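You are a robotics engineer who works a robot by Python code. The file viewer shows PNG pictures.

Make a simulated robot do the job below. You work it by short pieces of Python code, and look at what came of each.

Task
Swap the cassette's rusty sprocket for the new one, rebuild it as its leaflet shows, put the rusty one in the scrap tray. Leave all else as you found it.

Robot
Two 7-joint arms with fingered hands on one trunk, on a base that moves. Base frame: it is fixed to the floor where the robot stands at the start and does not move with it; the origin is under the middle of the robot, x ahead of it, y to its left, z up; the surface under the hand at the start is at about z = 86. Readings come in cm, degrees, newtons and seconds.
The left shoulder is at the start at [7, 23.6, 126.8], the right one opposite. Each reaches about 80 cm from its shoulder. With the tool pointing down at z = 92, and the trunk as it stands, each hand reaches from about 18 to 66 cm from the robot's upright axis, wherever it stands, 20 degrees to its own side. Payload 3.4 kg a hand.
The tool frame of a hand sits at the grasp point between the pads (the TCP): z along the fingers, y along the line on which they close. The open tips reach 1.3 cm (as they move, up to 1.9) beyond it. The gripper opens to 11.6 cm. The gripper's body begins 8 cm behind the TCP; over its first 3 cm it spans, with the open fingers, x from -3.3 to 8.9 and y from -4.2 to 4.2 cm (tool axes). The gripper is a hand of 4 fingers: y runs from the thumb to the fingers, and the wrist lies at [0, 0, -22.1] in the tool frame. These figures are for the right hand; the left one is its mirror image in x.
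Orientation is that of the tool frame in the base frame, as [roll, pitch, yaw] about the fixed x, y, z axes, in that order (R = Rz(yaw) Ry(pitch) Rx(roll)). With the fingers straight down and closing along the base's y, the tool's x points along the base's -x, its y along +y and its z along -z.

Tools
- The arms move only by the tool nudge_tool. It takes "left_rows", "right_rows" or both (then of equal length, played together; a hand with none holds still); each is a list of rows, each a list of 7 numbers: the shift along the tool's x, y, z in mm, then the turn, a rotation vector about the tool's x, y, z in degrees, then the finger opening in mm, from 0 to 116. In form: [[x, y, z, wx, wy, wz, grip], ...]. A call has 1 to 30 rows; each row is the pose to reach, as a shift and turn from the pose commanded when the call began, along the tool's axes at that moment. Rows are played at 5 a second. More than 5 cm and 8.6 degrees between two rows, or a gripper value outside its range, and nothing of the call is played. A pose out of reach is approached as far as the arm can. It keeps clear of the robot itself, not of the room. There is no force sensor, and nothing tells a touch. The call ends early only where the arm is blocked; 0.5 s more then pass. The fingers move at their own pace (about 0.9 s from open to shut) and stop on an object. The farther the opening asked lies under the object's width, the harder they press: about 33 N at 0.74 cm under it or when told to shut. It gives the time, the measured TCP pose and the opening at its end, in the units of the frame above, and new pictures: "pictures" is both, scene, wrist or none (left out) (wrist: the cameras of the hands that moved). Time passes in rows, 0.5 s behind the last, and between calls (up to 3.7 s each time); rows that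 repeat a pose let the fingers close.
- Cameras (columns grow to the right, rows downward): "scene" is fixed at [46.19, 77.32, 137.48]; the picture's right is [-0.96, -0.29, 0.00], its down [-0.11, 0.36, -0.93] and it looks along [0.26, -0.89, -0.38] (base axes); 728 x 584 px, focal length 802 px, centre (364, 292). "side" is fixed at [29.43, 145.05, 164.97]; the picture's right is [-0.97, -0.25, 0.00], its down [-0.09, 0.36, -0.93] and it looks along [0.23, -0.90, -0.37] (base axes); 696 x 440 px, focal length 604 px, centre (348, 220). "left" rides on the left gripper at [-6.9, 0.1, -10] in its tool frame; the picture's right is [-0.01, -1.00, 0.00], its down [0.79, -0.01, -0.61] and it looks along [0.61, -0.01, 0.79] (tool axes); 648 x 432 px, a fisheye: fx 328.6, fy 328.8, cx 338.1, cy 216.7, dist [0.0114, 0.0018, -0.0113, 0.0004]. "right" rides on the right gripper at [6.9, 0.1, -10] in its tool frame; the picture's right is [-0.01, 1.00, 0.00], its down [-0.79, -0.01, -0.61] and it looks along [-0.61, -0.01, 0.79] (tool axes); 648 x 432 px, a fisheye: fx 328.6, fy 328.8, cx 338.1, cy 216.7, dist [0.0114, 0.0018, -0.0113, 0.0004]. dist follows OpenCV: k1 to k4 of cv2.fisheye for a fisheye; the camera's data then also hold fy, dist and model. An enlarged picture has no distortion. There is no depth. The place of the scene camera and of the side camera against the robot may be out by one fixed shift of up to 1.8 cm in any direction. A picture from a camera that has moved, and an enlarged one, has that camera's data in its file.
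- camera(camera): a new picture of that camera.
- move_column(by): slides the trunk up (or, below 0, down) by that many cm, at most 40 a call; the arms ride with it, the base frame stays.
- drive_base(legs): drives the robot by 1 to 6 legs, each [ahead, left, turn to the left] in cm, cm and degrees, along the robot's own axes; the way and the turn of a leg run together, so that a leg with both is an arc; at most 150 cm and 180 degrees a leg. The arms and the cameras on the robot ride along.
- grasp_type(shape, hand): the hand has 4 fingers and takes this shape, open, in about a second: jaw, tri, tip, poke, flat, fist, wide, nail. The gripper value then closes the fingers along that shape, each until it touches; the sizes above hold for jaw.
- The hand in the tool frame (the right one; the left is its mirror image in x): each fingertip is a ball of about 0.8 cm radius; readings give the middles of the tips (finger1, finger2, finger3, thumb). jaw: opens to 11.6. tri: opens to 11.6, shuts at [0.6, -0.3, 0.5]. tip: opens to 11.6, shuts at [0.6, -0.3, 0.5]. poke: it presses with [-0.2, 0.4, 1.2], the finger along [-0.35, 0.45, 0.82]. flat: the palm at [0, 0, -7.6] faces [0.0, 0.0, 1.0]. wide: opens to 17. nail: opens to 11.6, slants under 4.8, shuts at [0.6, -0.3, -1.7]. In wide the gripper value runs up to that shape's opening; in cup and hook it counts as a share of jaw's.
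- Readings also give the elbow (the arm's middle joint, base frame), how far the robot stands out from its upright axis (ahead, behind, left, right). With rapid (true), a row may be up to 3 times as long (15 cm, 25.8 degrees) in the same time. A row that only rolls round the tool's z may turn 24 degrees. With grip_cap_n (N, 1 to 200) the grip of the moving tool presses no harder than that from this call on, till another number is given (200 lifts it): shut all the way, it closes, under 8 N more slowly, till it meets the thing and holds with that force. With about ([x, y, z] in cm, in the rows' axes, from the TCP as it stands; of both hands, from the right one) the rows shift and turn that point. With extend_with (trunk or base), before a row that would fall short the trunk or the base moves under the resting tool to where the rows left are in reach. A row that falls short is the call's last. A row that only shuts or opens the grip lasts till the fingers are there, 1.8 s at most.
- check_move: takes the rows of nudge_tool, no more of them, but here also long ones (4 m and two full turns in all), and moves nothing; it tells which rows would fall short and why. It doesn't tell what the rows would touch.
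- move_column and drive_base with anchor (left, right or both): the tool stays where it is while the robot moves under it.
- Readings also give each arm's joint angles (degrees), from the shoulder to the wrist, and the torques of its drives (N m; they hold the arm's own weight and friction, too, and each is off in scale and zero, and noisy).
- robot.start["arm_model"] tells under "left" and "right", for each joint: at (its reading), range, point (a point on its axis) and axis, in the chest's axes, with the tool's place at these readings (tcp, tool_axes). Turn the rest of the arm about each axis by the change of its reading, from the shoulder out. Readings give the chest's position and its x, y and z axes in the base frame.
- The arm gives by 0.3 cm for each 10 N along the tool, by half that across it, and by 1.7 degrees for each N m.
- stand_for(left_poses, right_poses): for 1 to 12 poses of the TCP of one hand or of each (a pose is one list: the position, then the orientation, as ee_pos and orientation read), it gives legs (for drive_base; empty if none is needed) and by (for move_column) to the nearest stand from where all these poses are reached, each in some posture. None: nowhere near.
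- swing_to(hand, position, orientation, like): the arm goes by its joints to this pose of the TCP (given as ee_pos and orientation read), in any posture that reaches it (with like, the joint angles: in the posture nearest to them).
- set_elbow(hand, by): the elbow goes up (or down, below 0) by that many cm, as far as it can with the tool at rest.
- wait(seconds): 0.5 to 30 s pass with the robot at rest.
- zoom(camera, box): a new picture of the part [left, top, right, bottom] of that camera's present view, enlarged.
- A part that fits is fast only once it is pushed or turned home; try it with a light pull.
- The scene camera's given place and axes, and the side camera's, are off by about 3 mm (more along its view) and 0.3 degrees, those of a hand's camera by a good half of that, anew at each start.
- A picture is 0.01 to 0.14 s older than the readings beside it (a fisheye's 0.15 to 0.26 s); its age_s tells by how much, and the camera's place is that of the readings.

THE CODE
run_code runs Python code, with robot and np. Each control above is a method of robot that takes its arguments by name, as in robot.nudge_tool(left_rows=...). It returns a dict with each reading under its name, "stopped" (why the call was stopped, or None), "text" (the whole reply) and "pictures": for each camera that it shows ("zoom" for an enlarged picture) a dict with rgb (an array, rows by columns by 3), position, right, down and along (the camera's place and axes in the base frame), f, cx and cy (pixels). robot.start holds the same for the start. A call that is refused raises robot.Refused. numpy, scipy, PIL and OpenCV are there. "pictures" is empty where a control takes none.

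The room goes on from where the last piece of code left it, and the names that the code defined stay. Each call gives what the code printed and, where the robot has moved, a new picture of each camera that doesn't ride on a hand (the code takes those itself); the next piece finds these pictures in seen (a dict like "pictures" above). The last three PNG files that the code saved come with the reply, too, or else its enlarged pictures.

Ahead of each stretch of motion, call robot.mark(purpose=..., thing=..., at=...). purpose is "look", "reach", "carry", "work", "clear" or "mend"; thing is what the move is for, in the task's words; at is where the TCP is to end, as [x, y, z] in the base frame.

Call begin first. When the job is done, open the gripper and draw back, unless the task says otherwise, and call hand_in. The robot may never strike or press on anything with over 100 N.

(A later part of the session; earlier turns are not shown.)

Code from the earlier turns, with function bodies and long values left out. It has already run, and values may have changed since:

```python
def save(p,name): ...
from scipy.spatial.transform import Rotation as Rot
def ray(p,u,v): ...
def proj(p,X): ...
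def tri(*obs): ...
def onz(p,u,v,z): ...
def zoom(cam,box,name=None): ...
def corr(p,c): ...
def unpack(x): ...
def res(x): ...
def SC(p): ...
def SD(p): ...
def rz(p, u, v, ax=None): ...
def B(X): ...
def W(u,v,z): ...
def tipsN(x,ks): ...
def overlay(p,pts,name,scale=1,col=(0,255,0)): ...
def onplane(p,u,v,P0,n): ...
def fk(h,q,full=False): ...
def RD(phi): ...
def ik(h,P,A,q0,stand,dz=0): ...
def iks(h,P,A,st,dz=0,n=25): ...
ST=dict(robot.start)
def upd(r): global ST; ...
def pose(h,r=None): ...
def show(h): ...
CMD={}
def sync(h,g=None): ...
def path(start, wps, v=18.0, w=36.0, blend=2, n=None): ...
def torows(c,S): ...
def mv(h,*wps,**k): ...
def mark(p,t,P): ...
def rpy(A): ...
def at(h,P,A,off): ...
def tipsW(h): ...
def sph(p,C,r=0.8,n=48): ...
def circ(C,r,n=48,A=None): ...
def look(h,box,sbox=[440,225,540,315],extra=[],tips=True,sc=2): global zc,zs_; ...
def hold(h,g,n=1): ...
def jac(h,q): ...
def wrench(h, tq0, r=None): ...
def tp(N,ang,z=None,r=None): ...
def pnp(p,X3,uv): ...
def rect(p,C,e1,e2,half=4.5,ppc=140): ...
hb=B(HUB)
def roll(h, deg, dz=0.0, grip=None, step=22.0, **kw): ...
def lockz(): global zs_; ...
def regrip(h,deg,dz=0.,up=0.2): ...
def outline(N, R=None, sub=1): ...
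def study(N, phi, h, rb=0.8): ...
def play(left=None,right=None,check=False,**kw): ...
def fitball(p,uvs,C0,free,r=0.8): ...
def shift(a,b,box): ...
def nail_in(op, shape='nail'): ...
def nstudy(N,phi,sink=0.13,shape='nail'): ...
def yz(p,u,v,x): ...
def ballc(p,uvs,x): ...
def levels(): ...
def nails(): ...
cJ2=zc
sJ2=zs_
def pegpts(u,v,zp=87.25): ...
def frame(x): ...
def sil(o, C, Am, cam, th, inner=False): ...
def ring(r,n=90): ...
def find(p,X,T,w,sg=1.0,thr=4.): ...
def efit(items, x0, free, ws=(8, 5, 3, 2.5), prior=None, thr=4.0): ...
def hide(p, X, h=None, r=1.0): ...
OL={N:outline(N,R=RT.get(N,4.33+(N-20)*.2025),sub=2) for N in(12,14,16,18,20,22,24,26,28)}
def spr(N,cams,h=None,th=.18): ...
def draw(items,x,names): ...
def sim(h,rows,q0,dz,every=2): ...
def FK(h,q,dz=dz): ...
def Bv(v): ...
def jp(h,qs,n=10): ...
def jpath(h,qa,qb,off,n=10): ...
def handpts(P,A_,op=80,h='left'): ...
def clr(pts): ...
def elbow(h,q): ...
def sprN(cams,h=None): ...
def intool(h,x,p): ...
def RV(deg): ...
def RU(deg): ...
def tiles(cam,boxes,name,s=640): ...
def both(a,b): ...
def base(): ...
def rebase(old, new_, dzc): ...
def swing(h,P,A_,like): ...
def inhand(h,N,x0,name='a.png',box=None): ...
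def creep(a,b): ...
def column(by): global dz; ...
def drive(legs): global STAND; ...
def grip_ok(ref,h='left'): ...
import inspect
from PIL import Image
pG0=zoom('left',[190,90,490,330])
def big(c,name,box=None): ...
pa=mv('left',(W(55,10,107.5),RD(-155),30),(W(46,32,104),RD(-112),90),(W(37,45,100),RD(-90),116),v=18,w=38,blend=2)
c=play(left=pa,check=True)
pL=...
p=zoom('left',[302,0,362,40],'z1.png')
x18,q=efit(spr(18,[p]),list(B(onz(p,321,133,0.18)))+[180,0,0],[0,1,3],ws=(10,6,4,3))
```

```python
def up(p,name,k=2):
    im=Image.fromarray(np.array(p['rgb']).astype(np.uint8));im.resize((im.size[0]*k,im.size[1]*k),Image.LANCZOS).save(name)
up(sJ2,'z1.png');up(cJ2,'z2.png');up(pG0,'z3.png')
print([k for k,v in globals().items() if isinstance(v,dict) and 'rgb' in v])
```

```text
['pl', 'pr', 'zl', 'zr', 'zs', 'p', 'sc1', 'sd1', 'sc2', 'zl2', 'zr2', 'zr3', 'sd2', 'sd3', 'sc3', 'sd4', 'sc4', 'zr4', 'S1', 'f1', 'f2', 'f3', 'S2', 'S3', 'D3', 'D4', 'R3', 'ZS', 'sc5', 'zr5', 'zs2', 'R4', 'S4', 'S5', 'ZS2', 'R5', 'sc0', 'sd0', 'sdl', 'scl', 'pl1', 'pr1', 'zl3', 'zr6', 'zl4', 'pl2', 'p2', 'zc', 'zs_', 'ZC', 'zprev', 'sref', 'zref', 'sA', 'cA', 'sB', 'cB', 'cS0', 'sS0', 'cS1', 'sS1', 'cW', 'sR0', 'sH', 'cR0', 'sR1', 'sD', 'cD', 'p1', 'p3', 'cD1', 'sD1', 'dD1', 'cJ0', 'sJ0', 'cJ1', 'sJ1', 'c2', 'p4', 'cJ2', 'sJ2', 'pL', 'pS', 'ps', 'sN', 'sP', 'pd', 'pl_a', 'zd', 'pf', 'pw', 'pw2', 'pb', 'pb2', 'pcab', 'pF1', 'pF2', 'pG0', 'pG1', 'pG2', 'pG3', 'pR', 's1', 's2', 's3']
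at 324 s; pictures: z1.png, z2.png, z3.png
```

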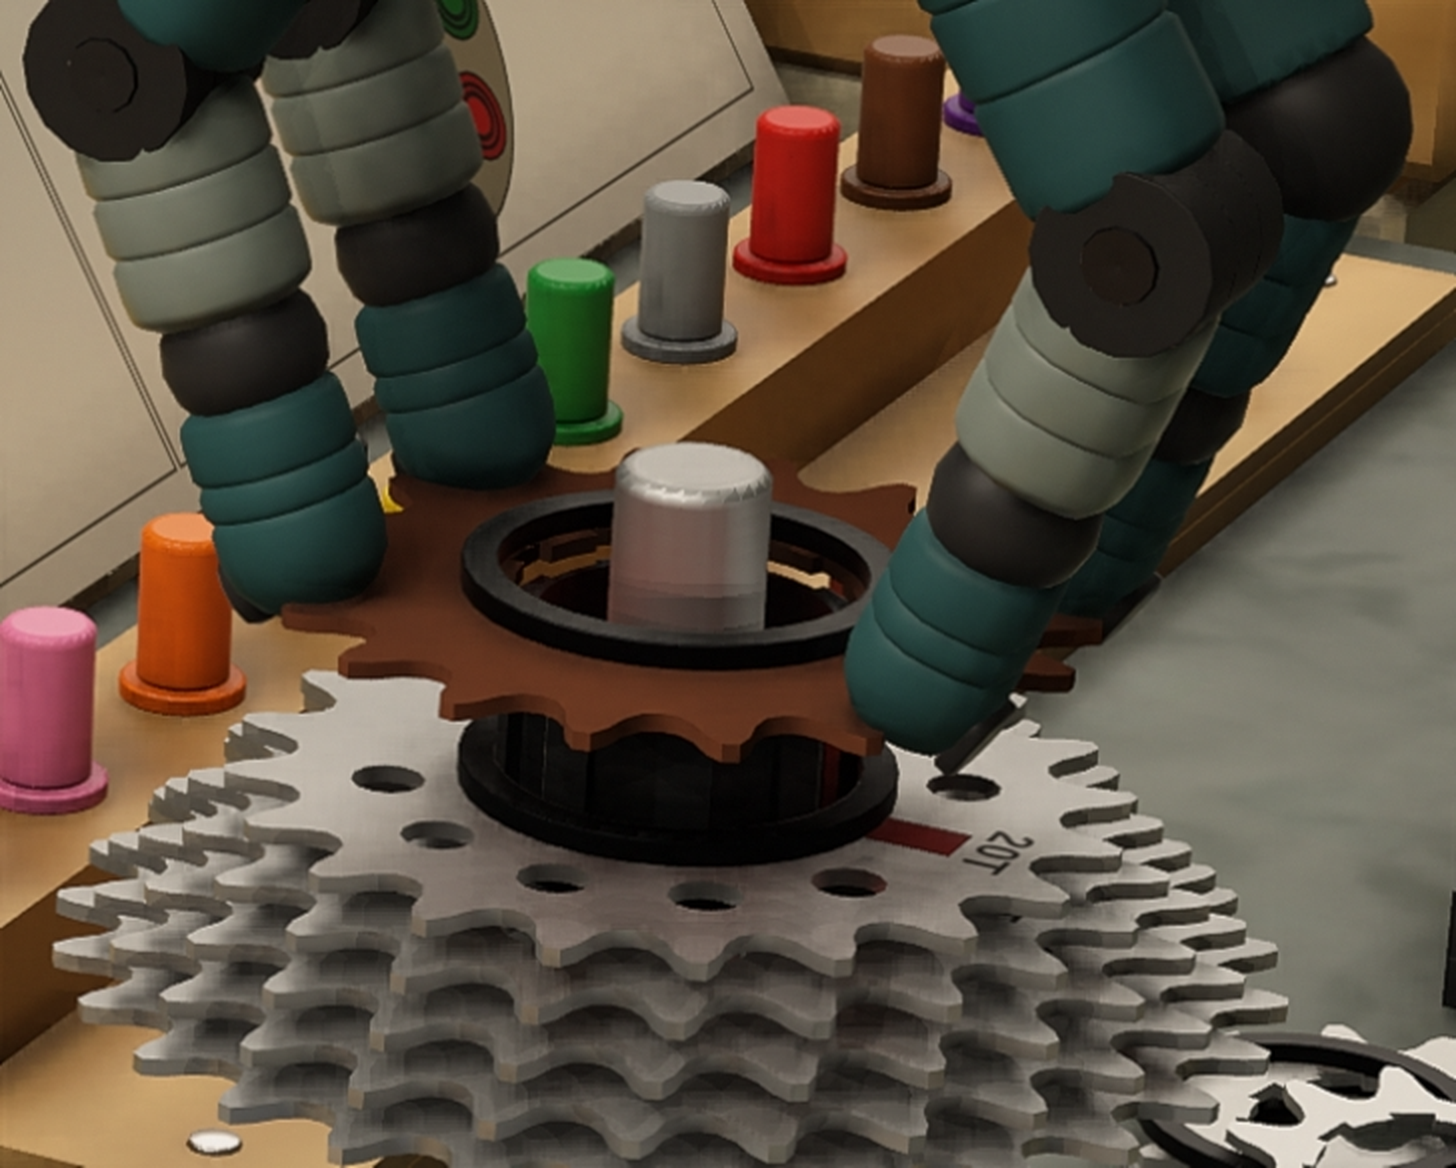

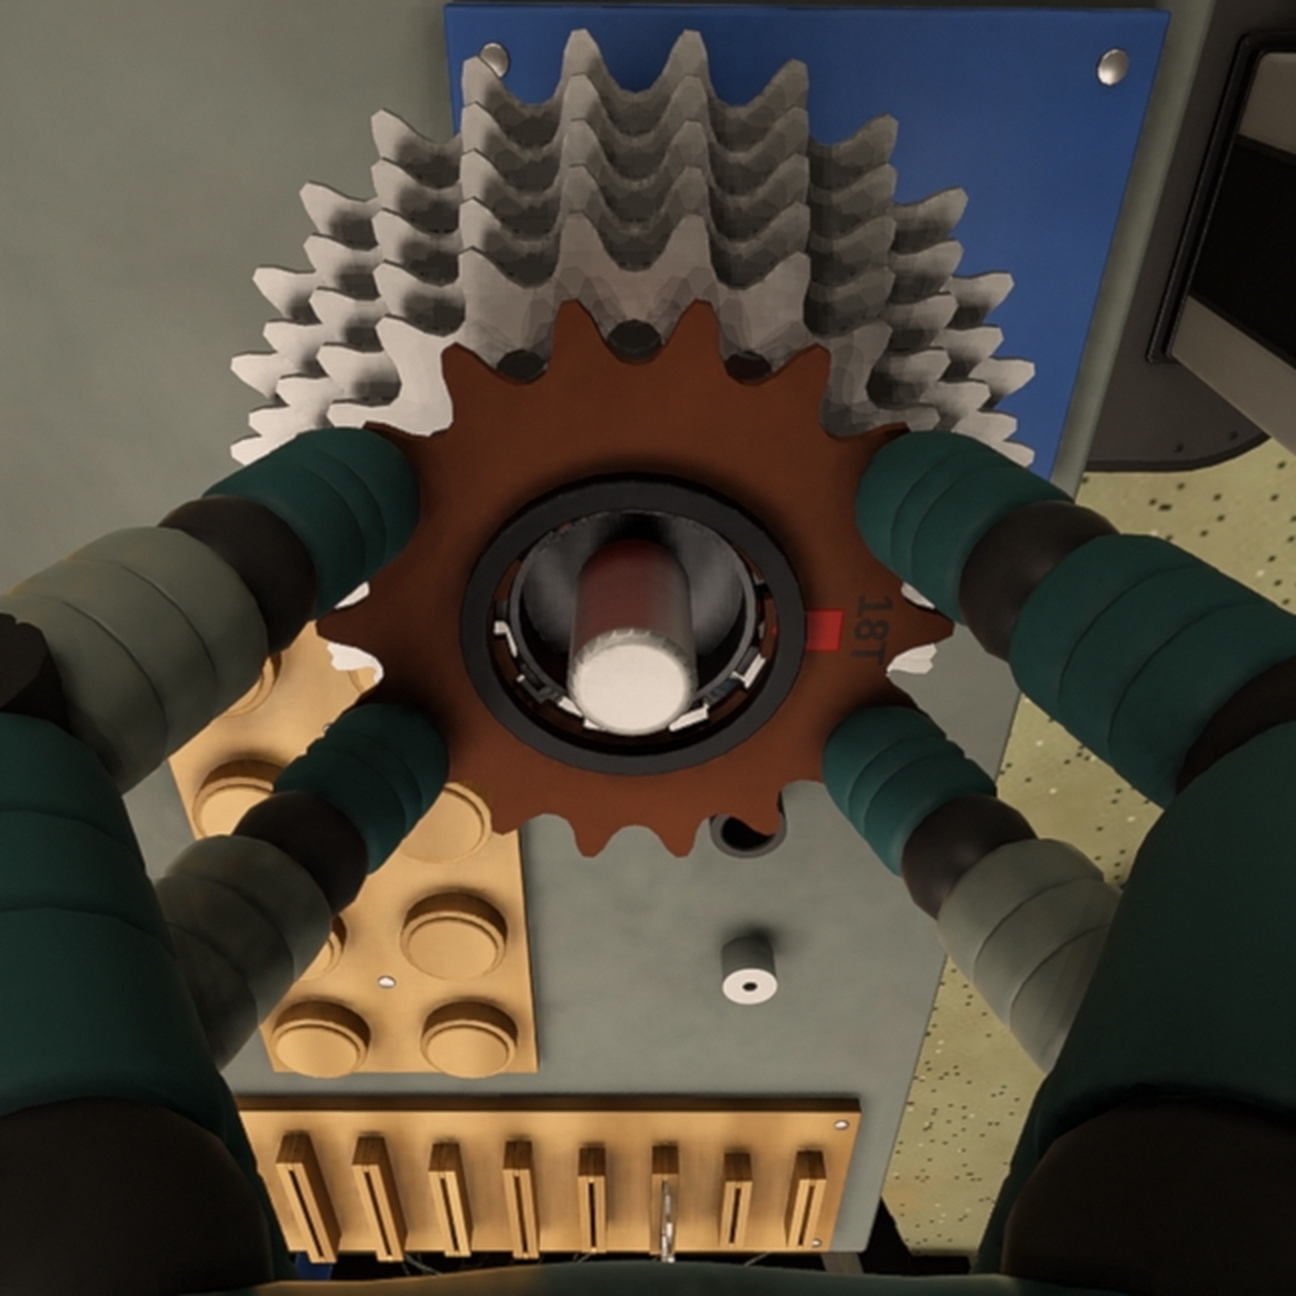

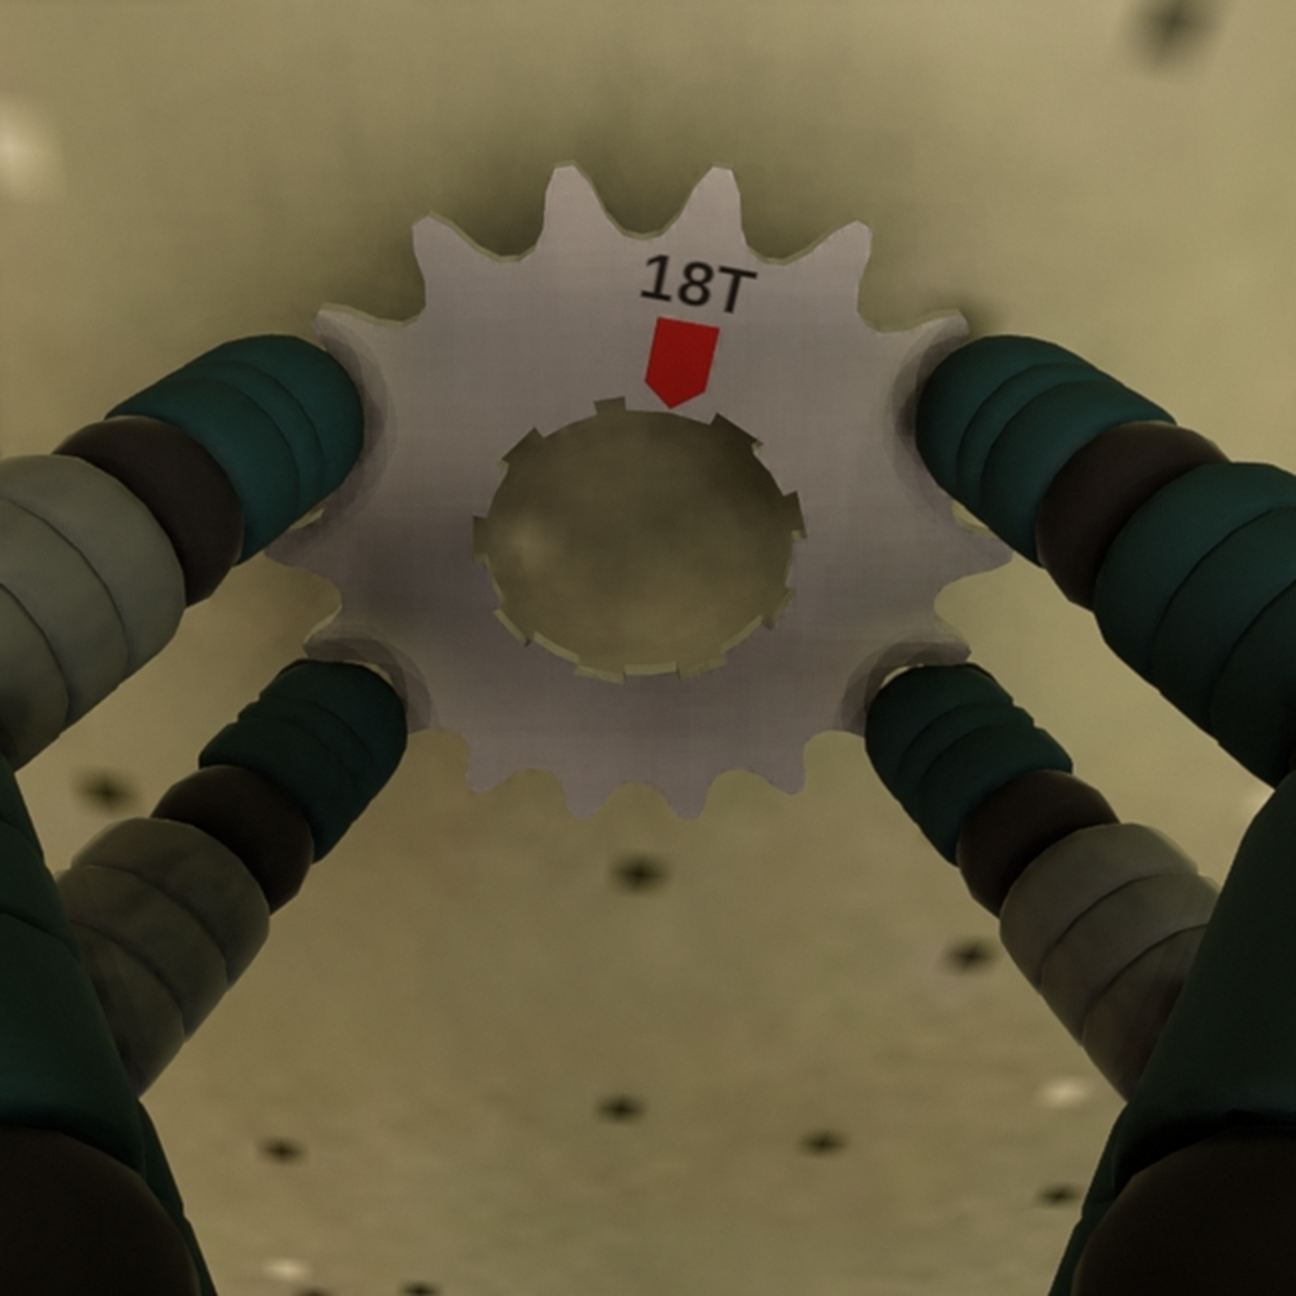

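```python
pa=mv('left',(W(35.6,43.5,99),RD(-90),58),v=3,w=38,blend=2)
c=play(left=pa,check=True);print(len(pa),c)
mark('mend','new sprocket',W(35.6,43.5,19))
r=play(left=pa)
r=column(-40);print(r['stopped'])
if not r['stopped']:
    r=column(-40);print(r['stopped'])
show('left');show('right');print(ST['chest position'],ST['trunk travel left (down, up)'])
pL=big('left','v_left.png')
```

```text
5 every row is in reach
left fingertips at the last pose, as now bent (base frame): [[51.9, 28.8, 98.5], [53.0, 32.4, 98.5], [40.2, 36.0, 98.5], [39.2, 32.3, 98.5]]
left t 325.5 bench [35.83  43.539 98.91 ] rot vs down [ -0.16   0.16 -89.75] grip 5.64 jaw q [56.7, 112.5, -84.3, 136.4, 79.7, -63.9, 27.5] elbow [ 11.  53. 135.]
   tips [[-1.83, 3.67, 0.55], [1.93, 3.63, 0.52], [1.88, -3.73, 0.47], [-1.87, -3.49, 0.56]] tq [1.08, 4.87, 4.33, -0.94, -0.02, -0.11, -0.09]
   err(bench) [ 0.23   0.039 -0.09 ] [0.05 0.19 0.25]
None
None
left t 336.0 bench [35.745 43.432 19.07 ] rot vs down [ -0.16   0.16 -89.75] grip 5.76 jaw q [57.0, 112.4, -84.7, 136.3, 79.5, -63.9, 27.6] elbow [10. 54. 55.]
   tips [[-1.83, 3.67, 0.55], [1.88, 3.78, 0.45], [1.88, -3.73, 0.47], [-1.86, -3.73, 0.43]] tq [1.02, 4.72, 4.29, -1.07, -0.17, -0.12, 0.04]
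right t 336.0 bench [ 30.363 -48.61   25.   ] rot vs down [   0.11   -0.22 -125.45] grip 5.98 nail q [79.9, 130.7, -91.8, 125.5, -90.2, 78.2, -150.2] elbow [  1. -43.  53.]
   tips [[1.9, 3.84, -0.71], [-1.89, 3.78, -0.61], [-1.85, -3.79, -0.7], [1.87, -3.81, -0.52]] tq [-1.83, 1.44, 5.69, -0.5, -0.01, -0.04, 0.05]
[10.23, 0.64, 50.72] [-1.1, 92.9]
at 336 s; pictures: scene, side, v_left.png
```

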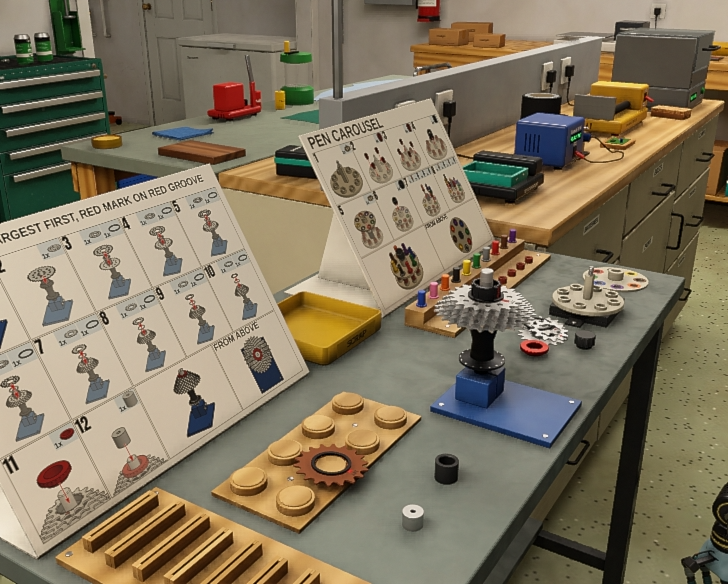

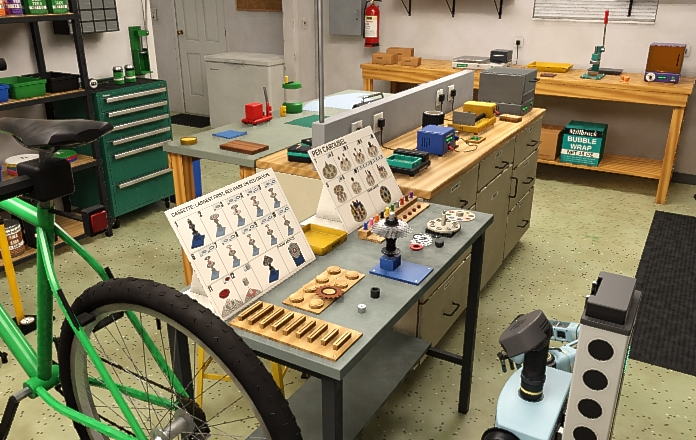

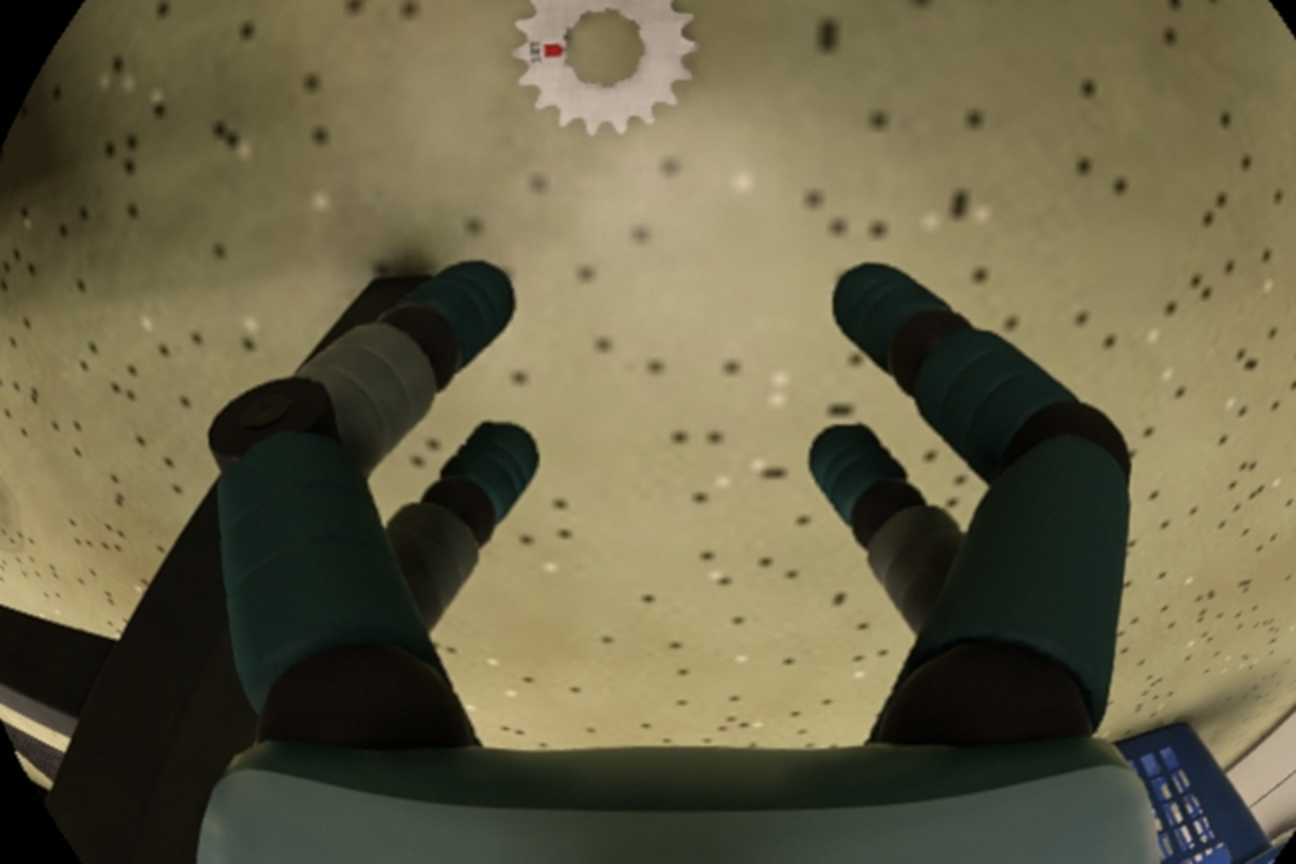

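```python
p=zoom('left',[240,0,370,90])
x18,q=efit(spr(18,[p]),x18,[0,1,3],ws=(25,14,8,5,3));print(x18,q)
x18b,q=efit(spr(18,[p]),x18,[0,1,2,3],ws=(5,3));print(x18b,q)
yw=x18[3]-170
pa=mv('left',(W(x18[0],x18[1],5),RD(yw-10),58),(W(x18[0],x18[1],2.6),RD(yw),58,6),v=12,w=38,blend=2)
c=play(left=pa,check=True);print(len(pa),c)
if c.startswith('every') and q[1]>0.8:
    mark('mend','new sprocket',pa[-1][0])
    r=play(left=pa)
    pH0,xh=inhand('left',18,list(x18[:2])+[0.18,x18[3],0,0],name='z1.png')
```

```text
[ 38.775  38.55    0.18  180.67    0.      0.   ] (265, 0.63, 0.63)
[ 38.8    38.592  -0.065 180.629   0.      0.   ] (310, 0.87, 0.48)
15 every row is in reach
left fingertips at the last pose, as now bent (base frame): [[50.0, 30.3, 2.0], [46.2, 30.6, 2.0], [45.6, 23.2, 2.0], [49.4, 22.9, 2.1]]
left t 339.6 bench [38.832 38.644  2.49 ] rot vs down [ 0.1   0.01 10.75] grip 5.75 jaw q [44.2, 80.5, -94.1, 114.8, 56.5, -50.6, 148.1] elbow [22. 53. 45.]
   tips [[-1.83, 3.67, 0.55], [1.88, 3.78, 0.45], [1.88, -3.73, 0.47], [-1.86, -3.73, 0.43]] tq [3.58, 5.48, 3.37, 0.44, -0.18, -0.02, 0.1]
   err(bench) [ 0.056  0.094 -0.11 ] [ 0.1  -0.01  0.08]
fit [ 38.64  38.57  -0.17 180.59   0.16  -0.89] (293, 0.83, 0.48) in tool [0.248 0.016 2.565] yaw -169.85 normal [0.016 0.002]
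at 340 s; pictures: scene, side, z1.png
```

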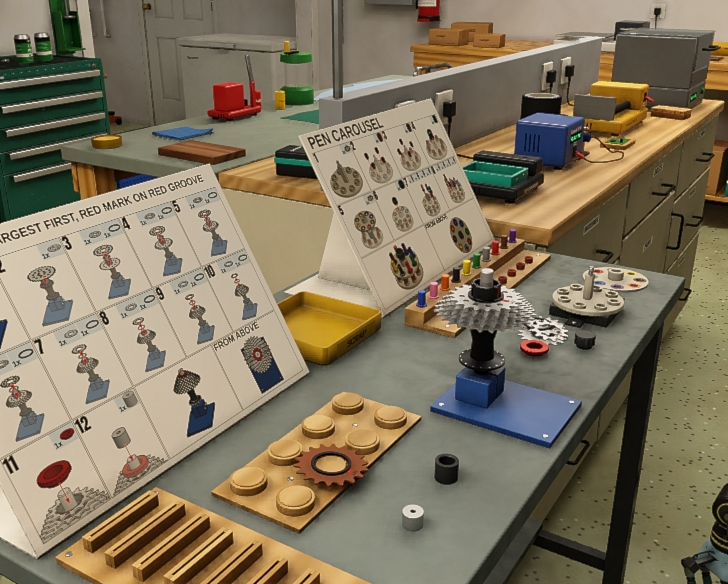

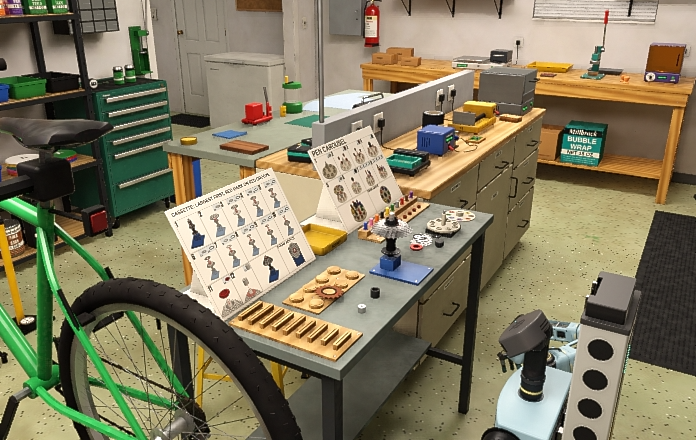

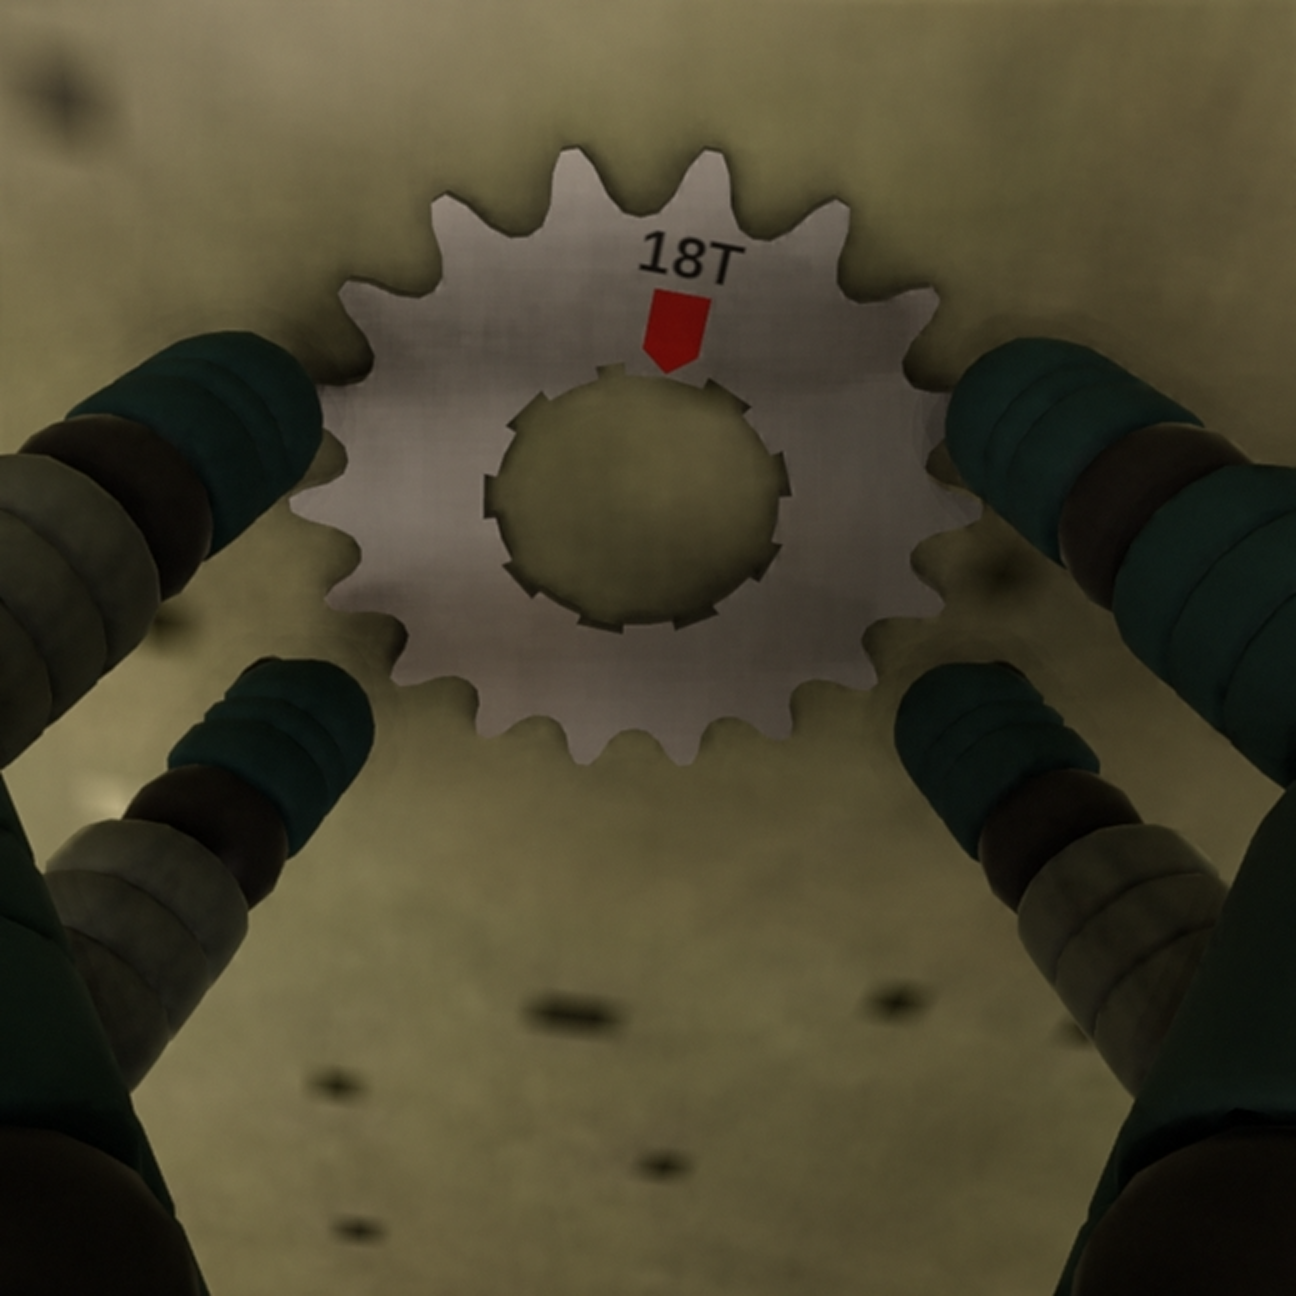

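```python
def camM(p): return np.c_[p['right'],p['down'],p['along']]
MT={'left':pose('left')[1].T@camM(pH0)}
print(MT['left'].round(4))
def toolof(p,h='left'):
    A_=camM(p)@MT[h].T;return np.array(p['position'])-A_@np.array([-6.9 if h=='left' else 6.9,.1,-10]),A_
def intool2(x,p,h='left'):
    P_,A_=toolof(p,h);C,Am=frame(x);return A_.T@(C-P_),A_.T@Am
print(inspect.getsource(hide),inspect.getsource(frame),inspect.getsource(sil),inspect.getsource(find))
print(OL.keys(),OL[18].shape if hasattr(OL[18],'shape') else type(OL[18]))
for nm,pp,x0 in [('cJ2',cJ2,[hb[0],hb[1],101.9,0,0,0]),('pG0',pG0,None)]:
    P_,A_=toolof(pp);print(nm,B(P_),np.degrees(Rot.from_matrix(A_@RD(0).T).as_rotvec()))
```

```text
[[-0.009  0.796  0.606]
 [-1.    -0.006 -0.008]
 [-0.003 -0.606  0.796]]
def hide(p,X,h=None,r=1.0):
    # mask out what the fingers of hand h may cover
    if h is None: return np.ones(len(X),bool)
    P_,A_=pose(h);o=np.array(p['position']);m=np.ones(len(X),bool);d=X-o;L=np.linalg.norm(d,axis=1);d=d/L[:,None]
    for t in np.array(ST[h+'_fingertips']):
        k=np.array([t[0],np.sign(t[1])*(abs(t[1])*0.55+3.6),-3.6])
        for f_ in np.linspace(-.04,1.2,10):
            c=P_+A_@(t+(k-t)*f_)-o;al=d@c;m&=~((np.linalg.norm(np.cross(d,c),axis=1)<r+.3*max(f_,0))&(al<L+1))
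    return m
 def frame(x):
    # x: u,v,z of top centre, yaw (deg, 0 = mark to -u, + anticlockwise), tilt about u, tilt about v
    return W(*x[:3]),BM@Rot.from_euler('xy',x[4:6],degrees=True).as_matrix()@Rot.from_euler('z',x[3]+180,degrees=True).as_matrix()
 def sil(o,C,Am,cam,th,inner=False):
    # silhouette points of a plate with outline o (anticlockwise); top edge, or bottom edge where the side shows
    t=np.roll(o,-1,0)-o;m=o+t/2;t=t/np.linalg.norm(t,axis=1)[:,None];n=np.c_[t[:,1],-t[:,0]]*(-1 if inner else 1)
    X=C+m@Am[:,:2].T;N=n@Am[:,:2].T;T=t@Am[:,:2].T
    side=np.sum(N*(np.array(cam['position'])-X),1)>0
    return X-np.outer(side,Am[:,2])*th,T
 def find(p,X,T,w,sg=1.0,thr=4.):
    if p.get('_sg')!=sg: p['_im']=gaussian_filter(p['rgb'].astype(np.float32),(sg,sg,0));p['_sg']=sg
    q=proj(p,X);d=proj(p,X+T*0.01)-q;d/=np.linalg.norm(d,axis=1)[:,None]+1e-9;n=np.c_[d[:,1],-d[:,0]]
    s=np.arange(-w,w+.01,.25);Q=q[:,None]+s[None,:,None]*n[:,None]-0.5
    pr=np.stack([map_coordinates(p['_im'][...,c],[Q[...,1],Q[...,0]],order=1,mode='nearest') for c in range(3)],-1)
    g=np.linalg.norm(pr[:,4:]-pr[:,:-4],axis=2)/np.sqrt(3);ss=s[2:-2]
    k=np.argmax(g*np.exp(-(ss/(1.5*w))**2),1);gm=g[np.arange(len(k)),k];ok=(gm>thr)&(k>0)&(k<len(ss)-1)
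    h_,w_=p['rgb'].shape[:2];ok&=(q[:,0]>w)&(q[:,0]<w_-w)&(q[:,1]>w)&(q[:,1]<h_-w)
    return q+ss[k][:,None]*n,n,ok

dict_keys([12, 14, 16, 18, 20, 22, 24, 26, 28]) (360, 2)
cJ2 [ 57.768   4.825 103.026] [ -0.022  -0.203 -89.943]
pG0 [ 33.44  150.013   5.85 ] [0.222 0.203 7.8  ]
at 340 s; pictures: none, as the robot has not moved
```

```python
def hide2(p,X,h,tips,r=1.0):
    P_,A_=toolof(p,h);o=np.array(p['position']);m=np.ones(len(X),bool);d=X-o;L=np.linalg.norm(d,axis=1);d=d/L[:,None]
    for t in np.array(tips):
        k=np.array([t[0],np.sign(t[1])*(abs(t[1])*0.55+3.6),-3.6])
        for f_ in np.linspace(-.04,1.2,10):
            c=P_+A_@(t+(k-t)*f_)-o;al=d@c;m&=~((np.linalg.norm(np.cross(d,c),axis=1)<r+.3*max(f_,0))&(al<L+1))
    return m
def spr2(N,p,h,tips,th=.18):
    def it(x):
        C,Am=frame(x);X,T=sil(OL[N],C,Am,p,th);return [(p,X,T,hide2(p,X,h,tips))]
    return it
def tp(y): return [[sx*1.88,sy*y,.42] for sx in(1,-1) for sy in (1,-1)]
for nm,pp,x0,y in [('z1.png',cJ2,[hb[0],hb[1],101.9,0,0,0],3.18),('z2.png',pG0,[33.4,150.0,4.5,178,0,0],3.36),(None,pH0,xh,3.73)]:
    it=spr2(18,pp,'left',tp(y));x,q=efit(it,x0,range(6),ws=(14,8,5,3,2.5),prior=[.5,.5,.5,3,2,2]);c,Am=intool2(x,pp)
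    print(x.round(2),q,c.round(3),Am[:2,2].round(3))
    if nm: draw(it,x,[nm])
```

```text
[ 57.82   4.98 101.94   0.39   0.5   -0.22] (190, 0.92, 0.28) [0.16  0.047 1.088] [-0.011 -0.001]
[ 33.38 150.01   4.51 177.75   0.09  -0.07] (151, 0.88, 0.34) [ 0.059 -0.     1.341] [0.006 0.002]
[ 38.64  38.57  -0.16 180.6    0.21  -1.01] (301, 0.84, 0.47) [0.245 0.016 2.555] [0.018 0.002]
at 340 s; pictures: z1.png, z2.png
```

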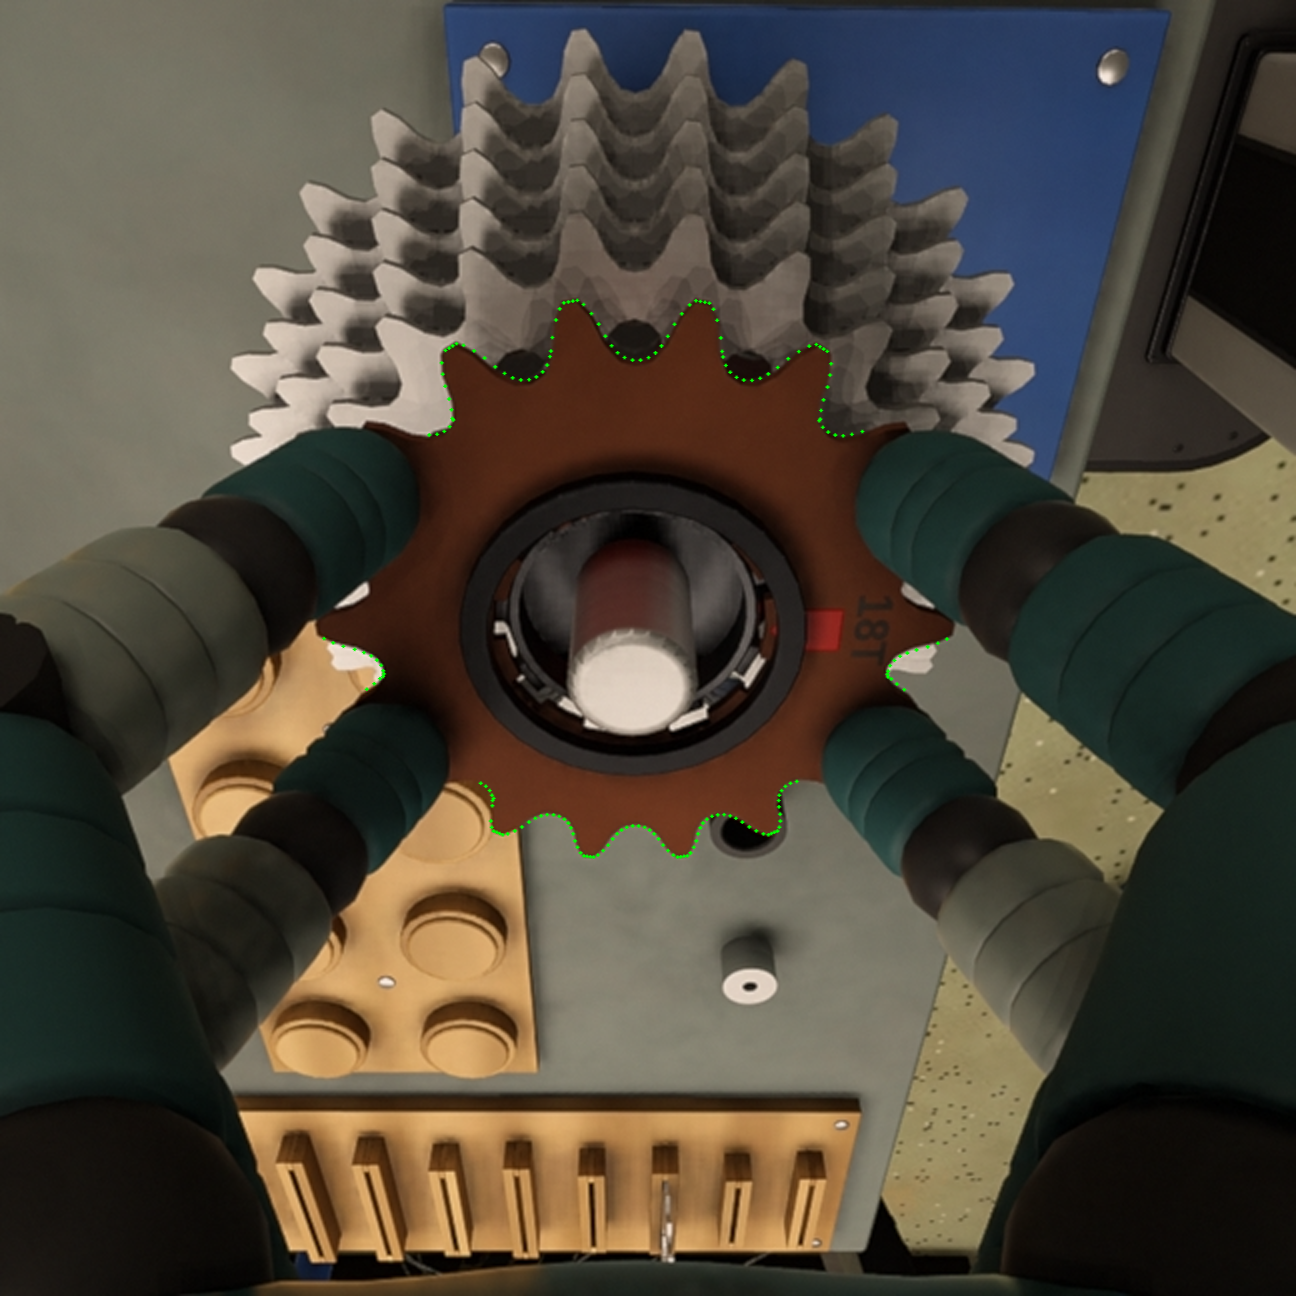

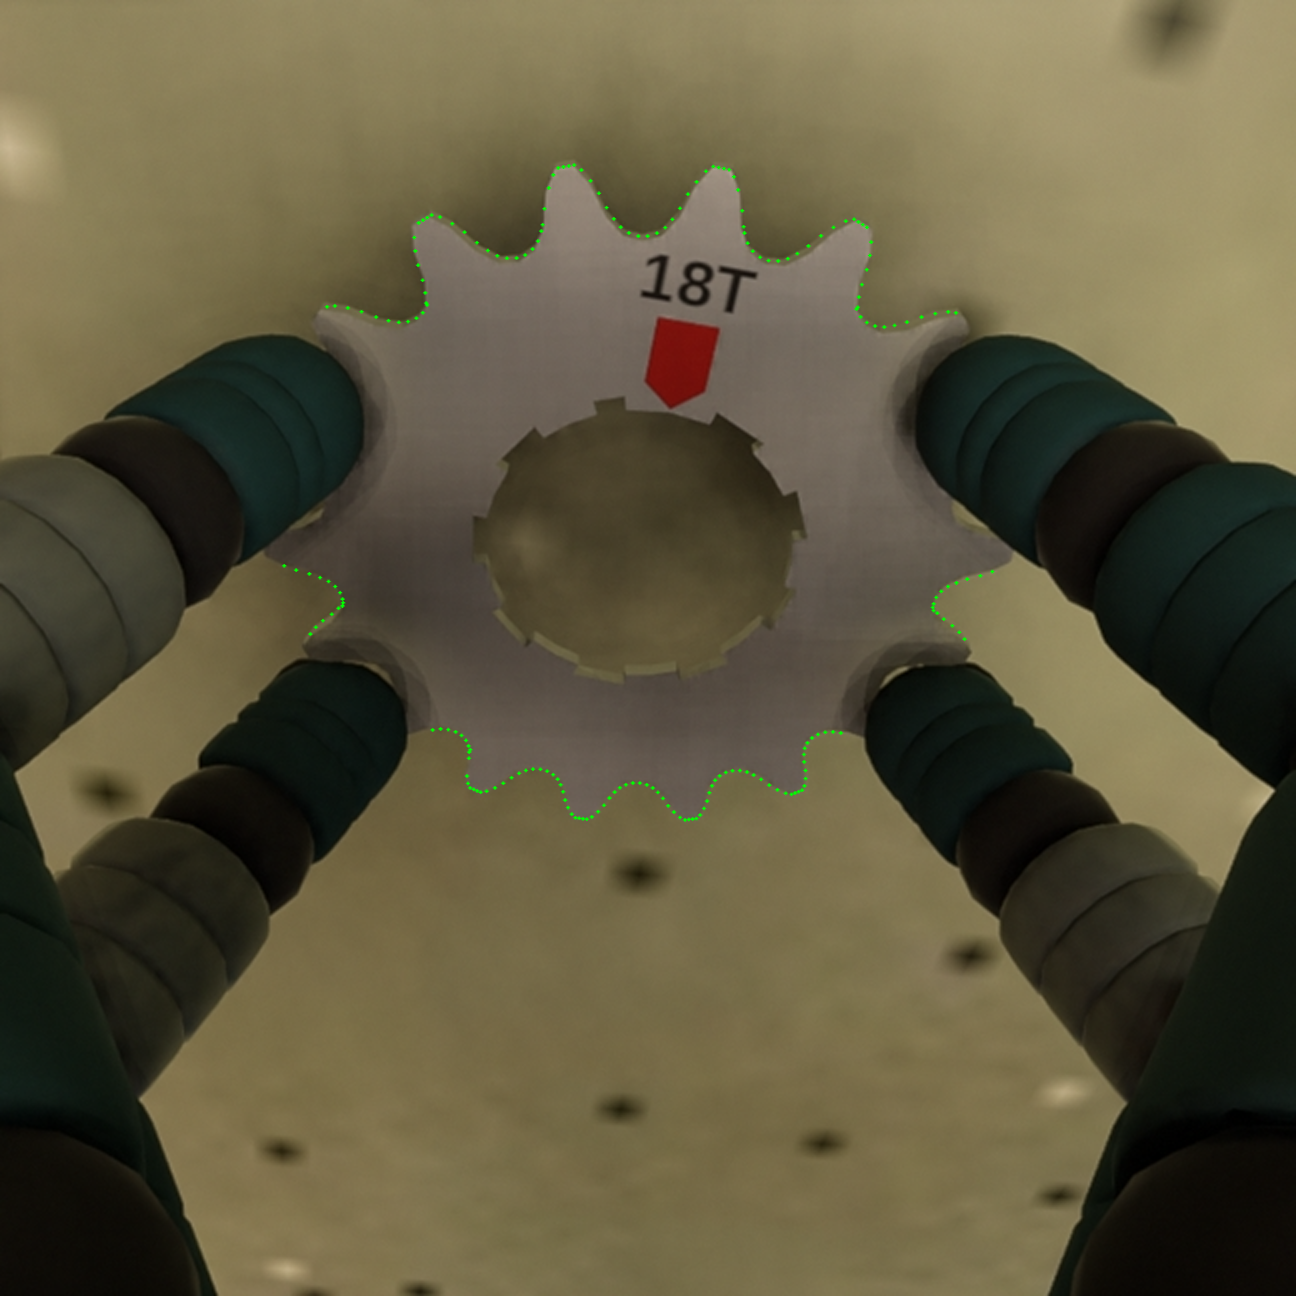

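```python
tq0=np.array(ST['left_joint torques'])
A0=CMD['left'][1].copy();P0=CMD['left'][0]+A0@np.array([.13,-.06,0]);P0[2]=1.05
Pa=P0.copy();Pa[2]=1.8
pa=mv('left',(Pa,A0,58,3),(P0,A0,58,1.5),blend=2)
mark('mend','new sprocket',P0)
r=play(left=pa,grip_cap_n=9);print(wrench('left',tq0))
pH1,xh=inhand('left',18,xh,name='z1.png')
```

```text
left t 340.8 bench [38.731 38.336  1.36 ] rot vs down [ 0.1   0.01 10.65] grip 5.75 jaw q [43.0, 78.7, -94.5, 112.8, 55.4, -49.3, 148.7] elbow [22. 53. 45.]
   tips [[-1.83, 3.67, 0.55], [1.88, 3.78, 0.45], [1.88, -3.73, 0.47], [-1.86, -3.73, 0.43]] tq [2.23, 5.3, 2.2, -0.25, -0.17, -0.02, -0.07]
   err(bench) [ 0.072 -0.131  0.31 ] [ 0.1  -0.01 -0.02]
[-0.32  0.54 -5.18 -0.14  0.01 -0.15]
fit [ 38.53  38.48   0.03 180.7    0.61  -0.67] (247, 0.8, 0.5) in tool [0.153 0.124 1.296] yaw -170.05 normal [ 0.013 -0.007]
at 341 s; pictures: scene, side, z1.png
```

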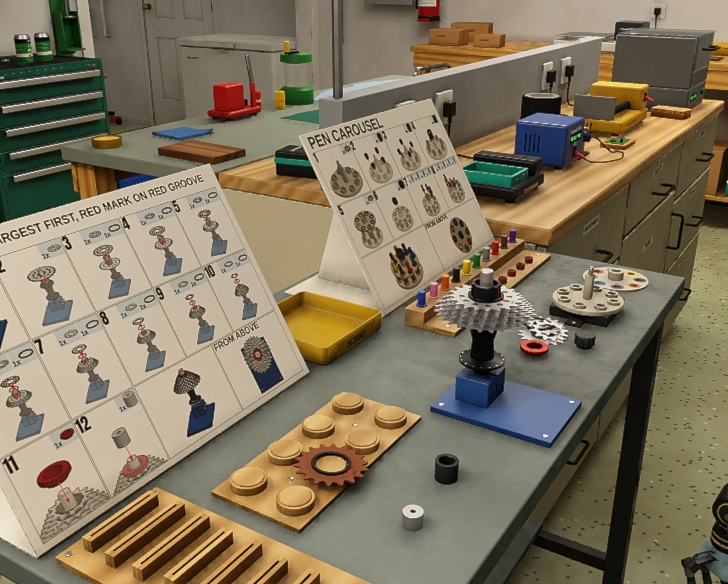

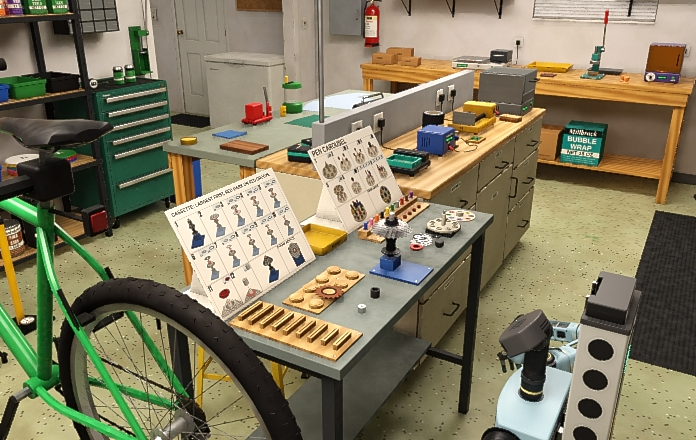

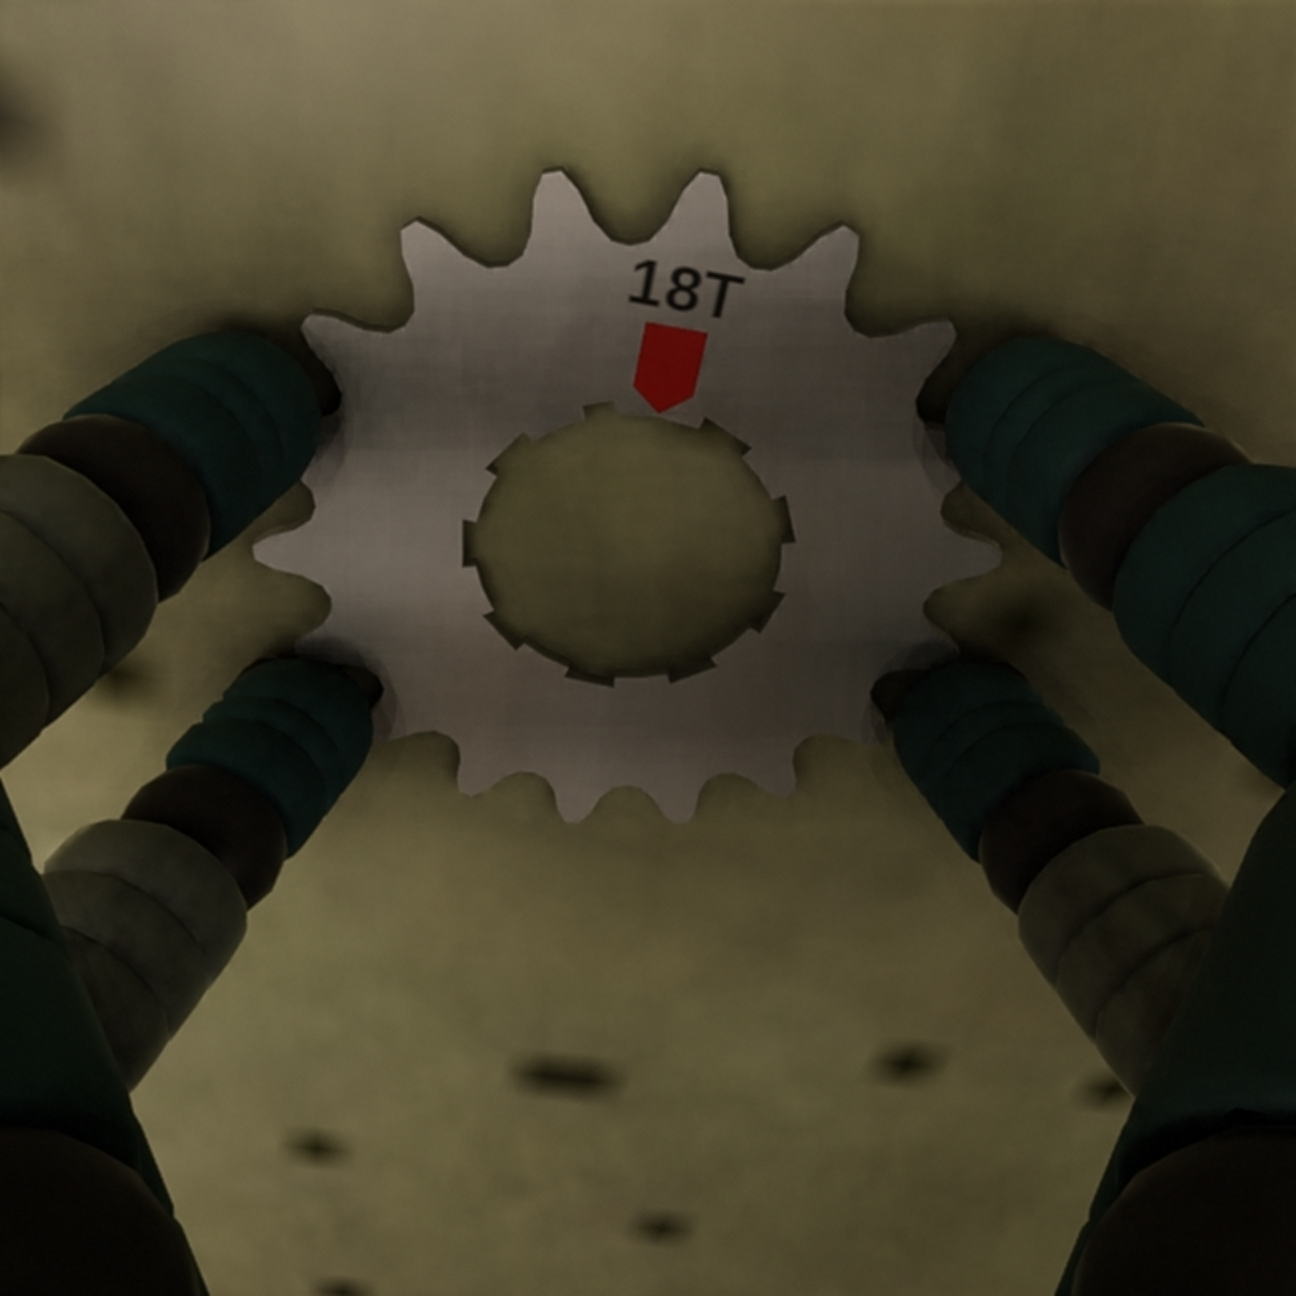

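```python
P0=CMD['left'][0].copy();P1=P0.copy();P1[2]=0.93
seq=[[P1,A0,g] for g in (54,50,46,0,0)]
r=play(left=seq,grip_cap_n=9);print(wrench('left',tq0))
pH2,xh=inhand('left',18,xh,name='z1.png')
```

```text
left t 341.8 bench [38.77  38.306  1.33 ] rot vs down [ 0.11 -0.09 10.65] grip 5.09 jaw q [42.9, 78.6, -94.5, 112.7, 55.3, -49.2, 148.7] elbow [22. 53. 45.]
   tips [[-1.9, 3.37, 0.39], [1.94, 3.38, 0.39], [1.84, -3.35, 0.41], [-1.92, -3.35, 0.37]] tq [1.8, 5.47, 1.01, -1.01, -0.21, 0.12, 0.06]
   err(bench) [ 0.112 -0.162  0.4  ] [ 0.09 -0.11 -0.02]
[ -0.08   1.17 -10.01  -0.24  -0.11  -0.03]
fit [ 38.58  38.44   0.08 180.6    0.74  -1.  ] (207, 0.86, 0.45) in tool [0.158 0.109 1.218] yaw -169.95 normal [ 0.018 -0.008]
at 342 s; pictures: scene, side, z1.png
```

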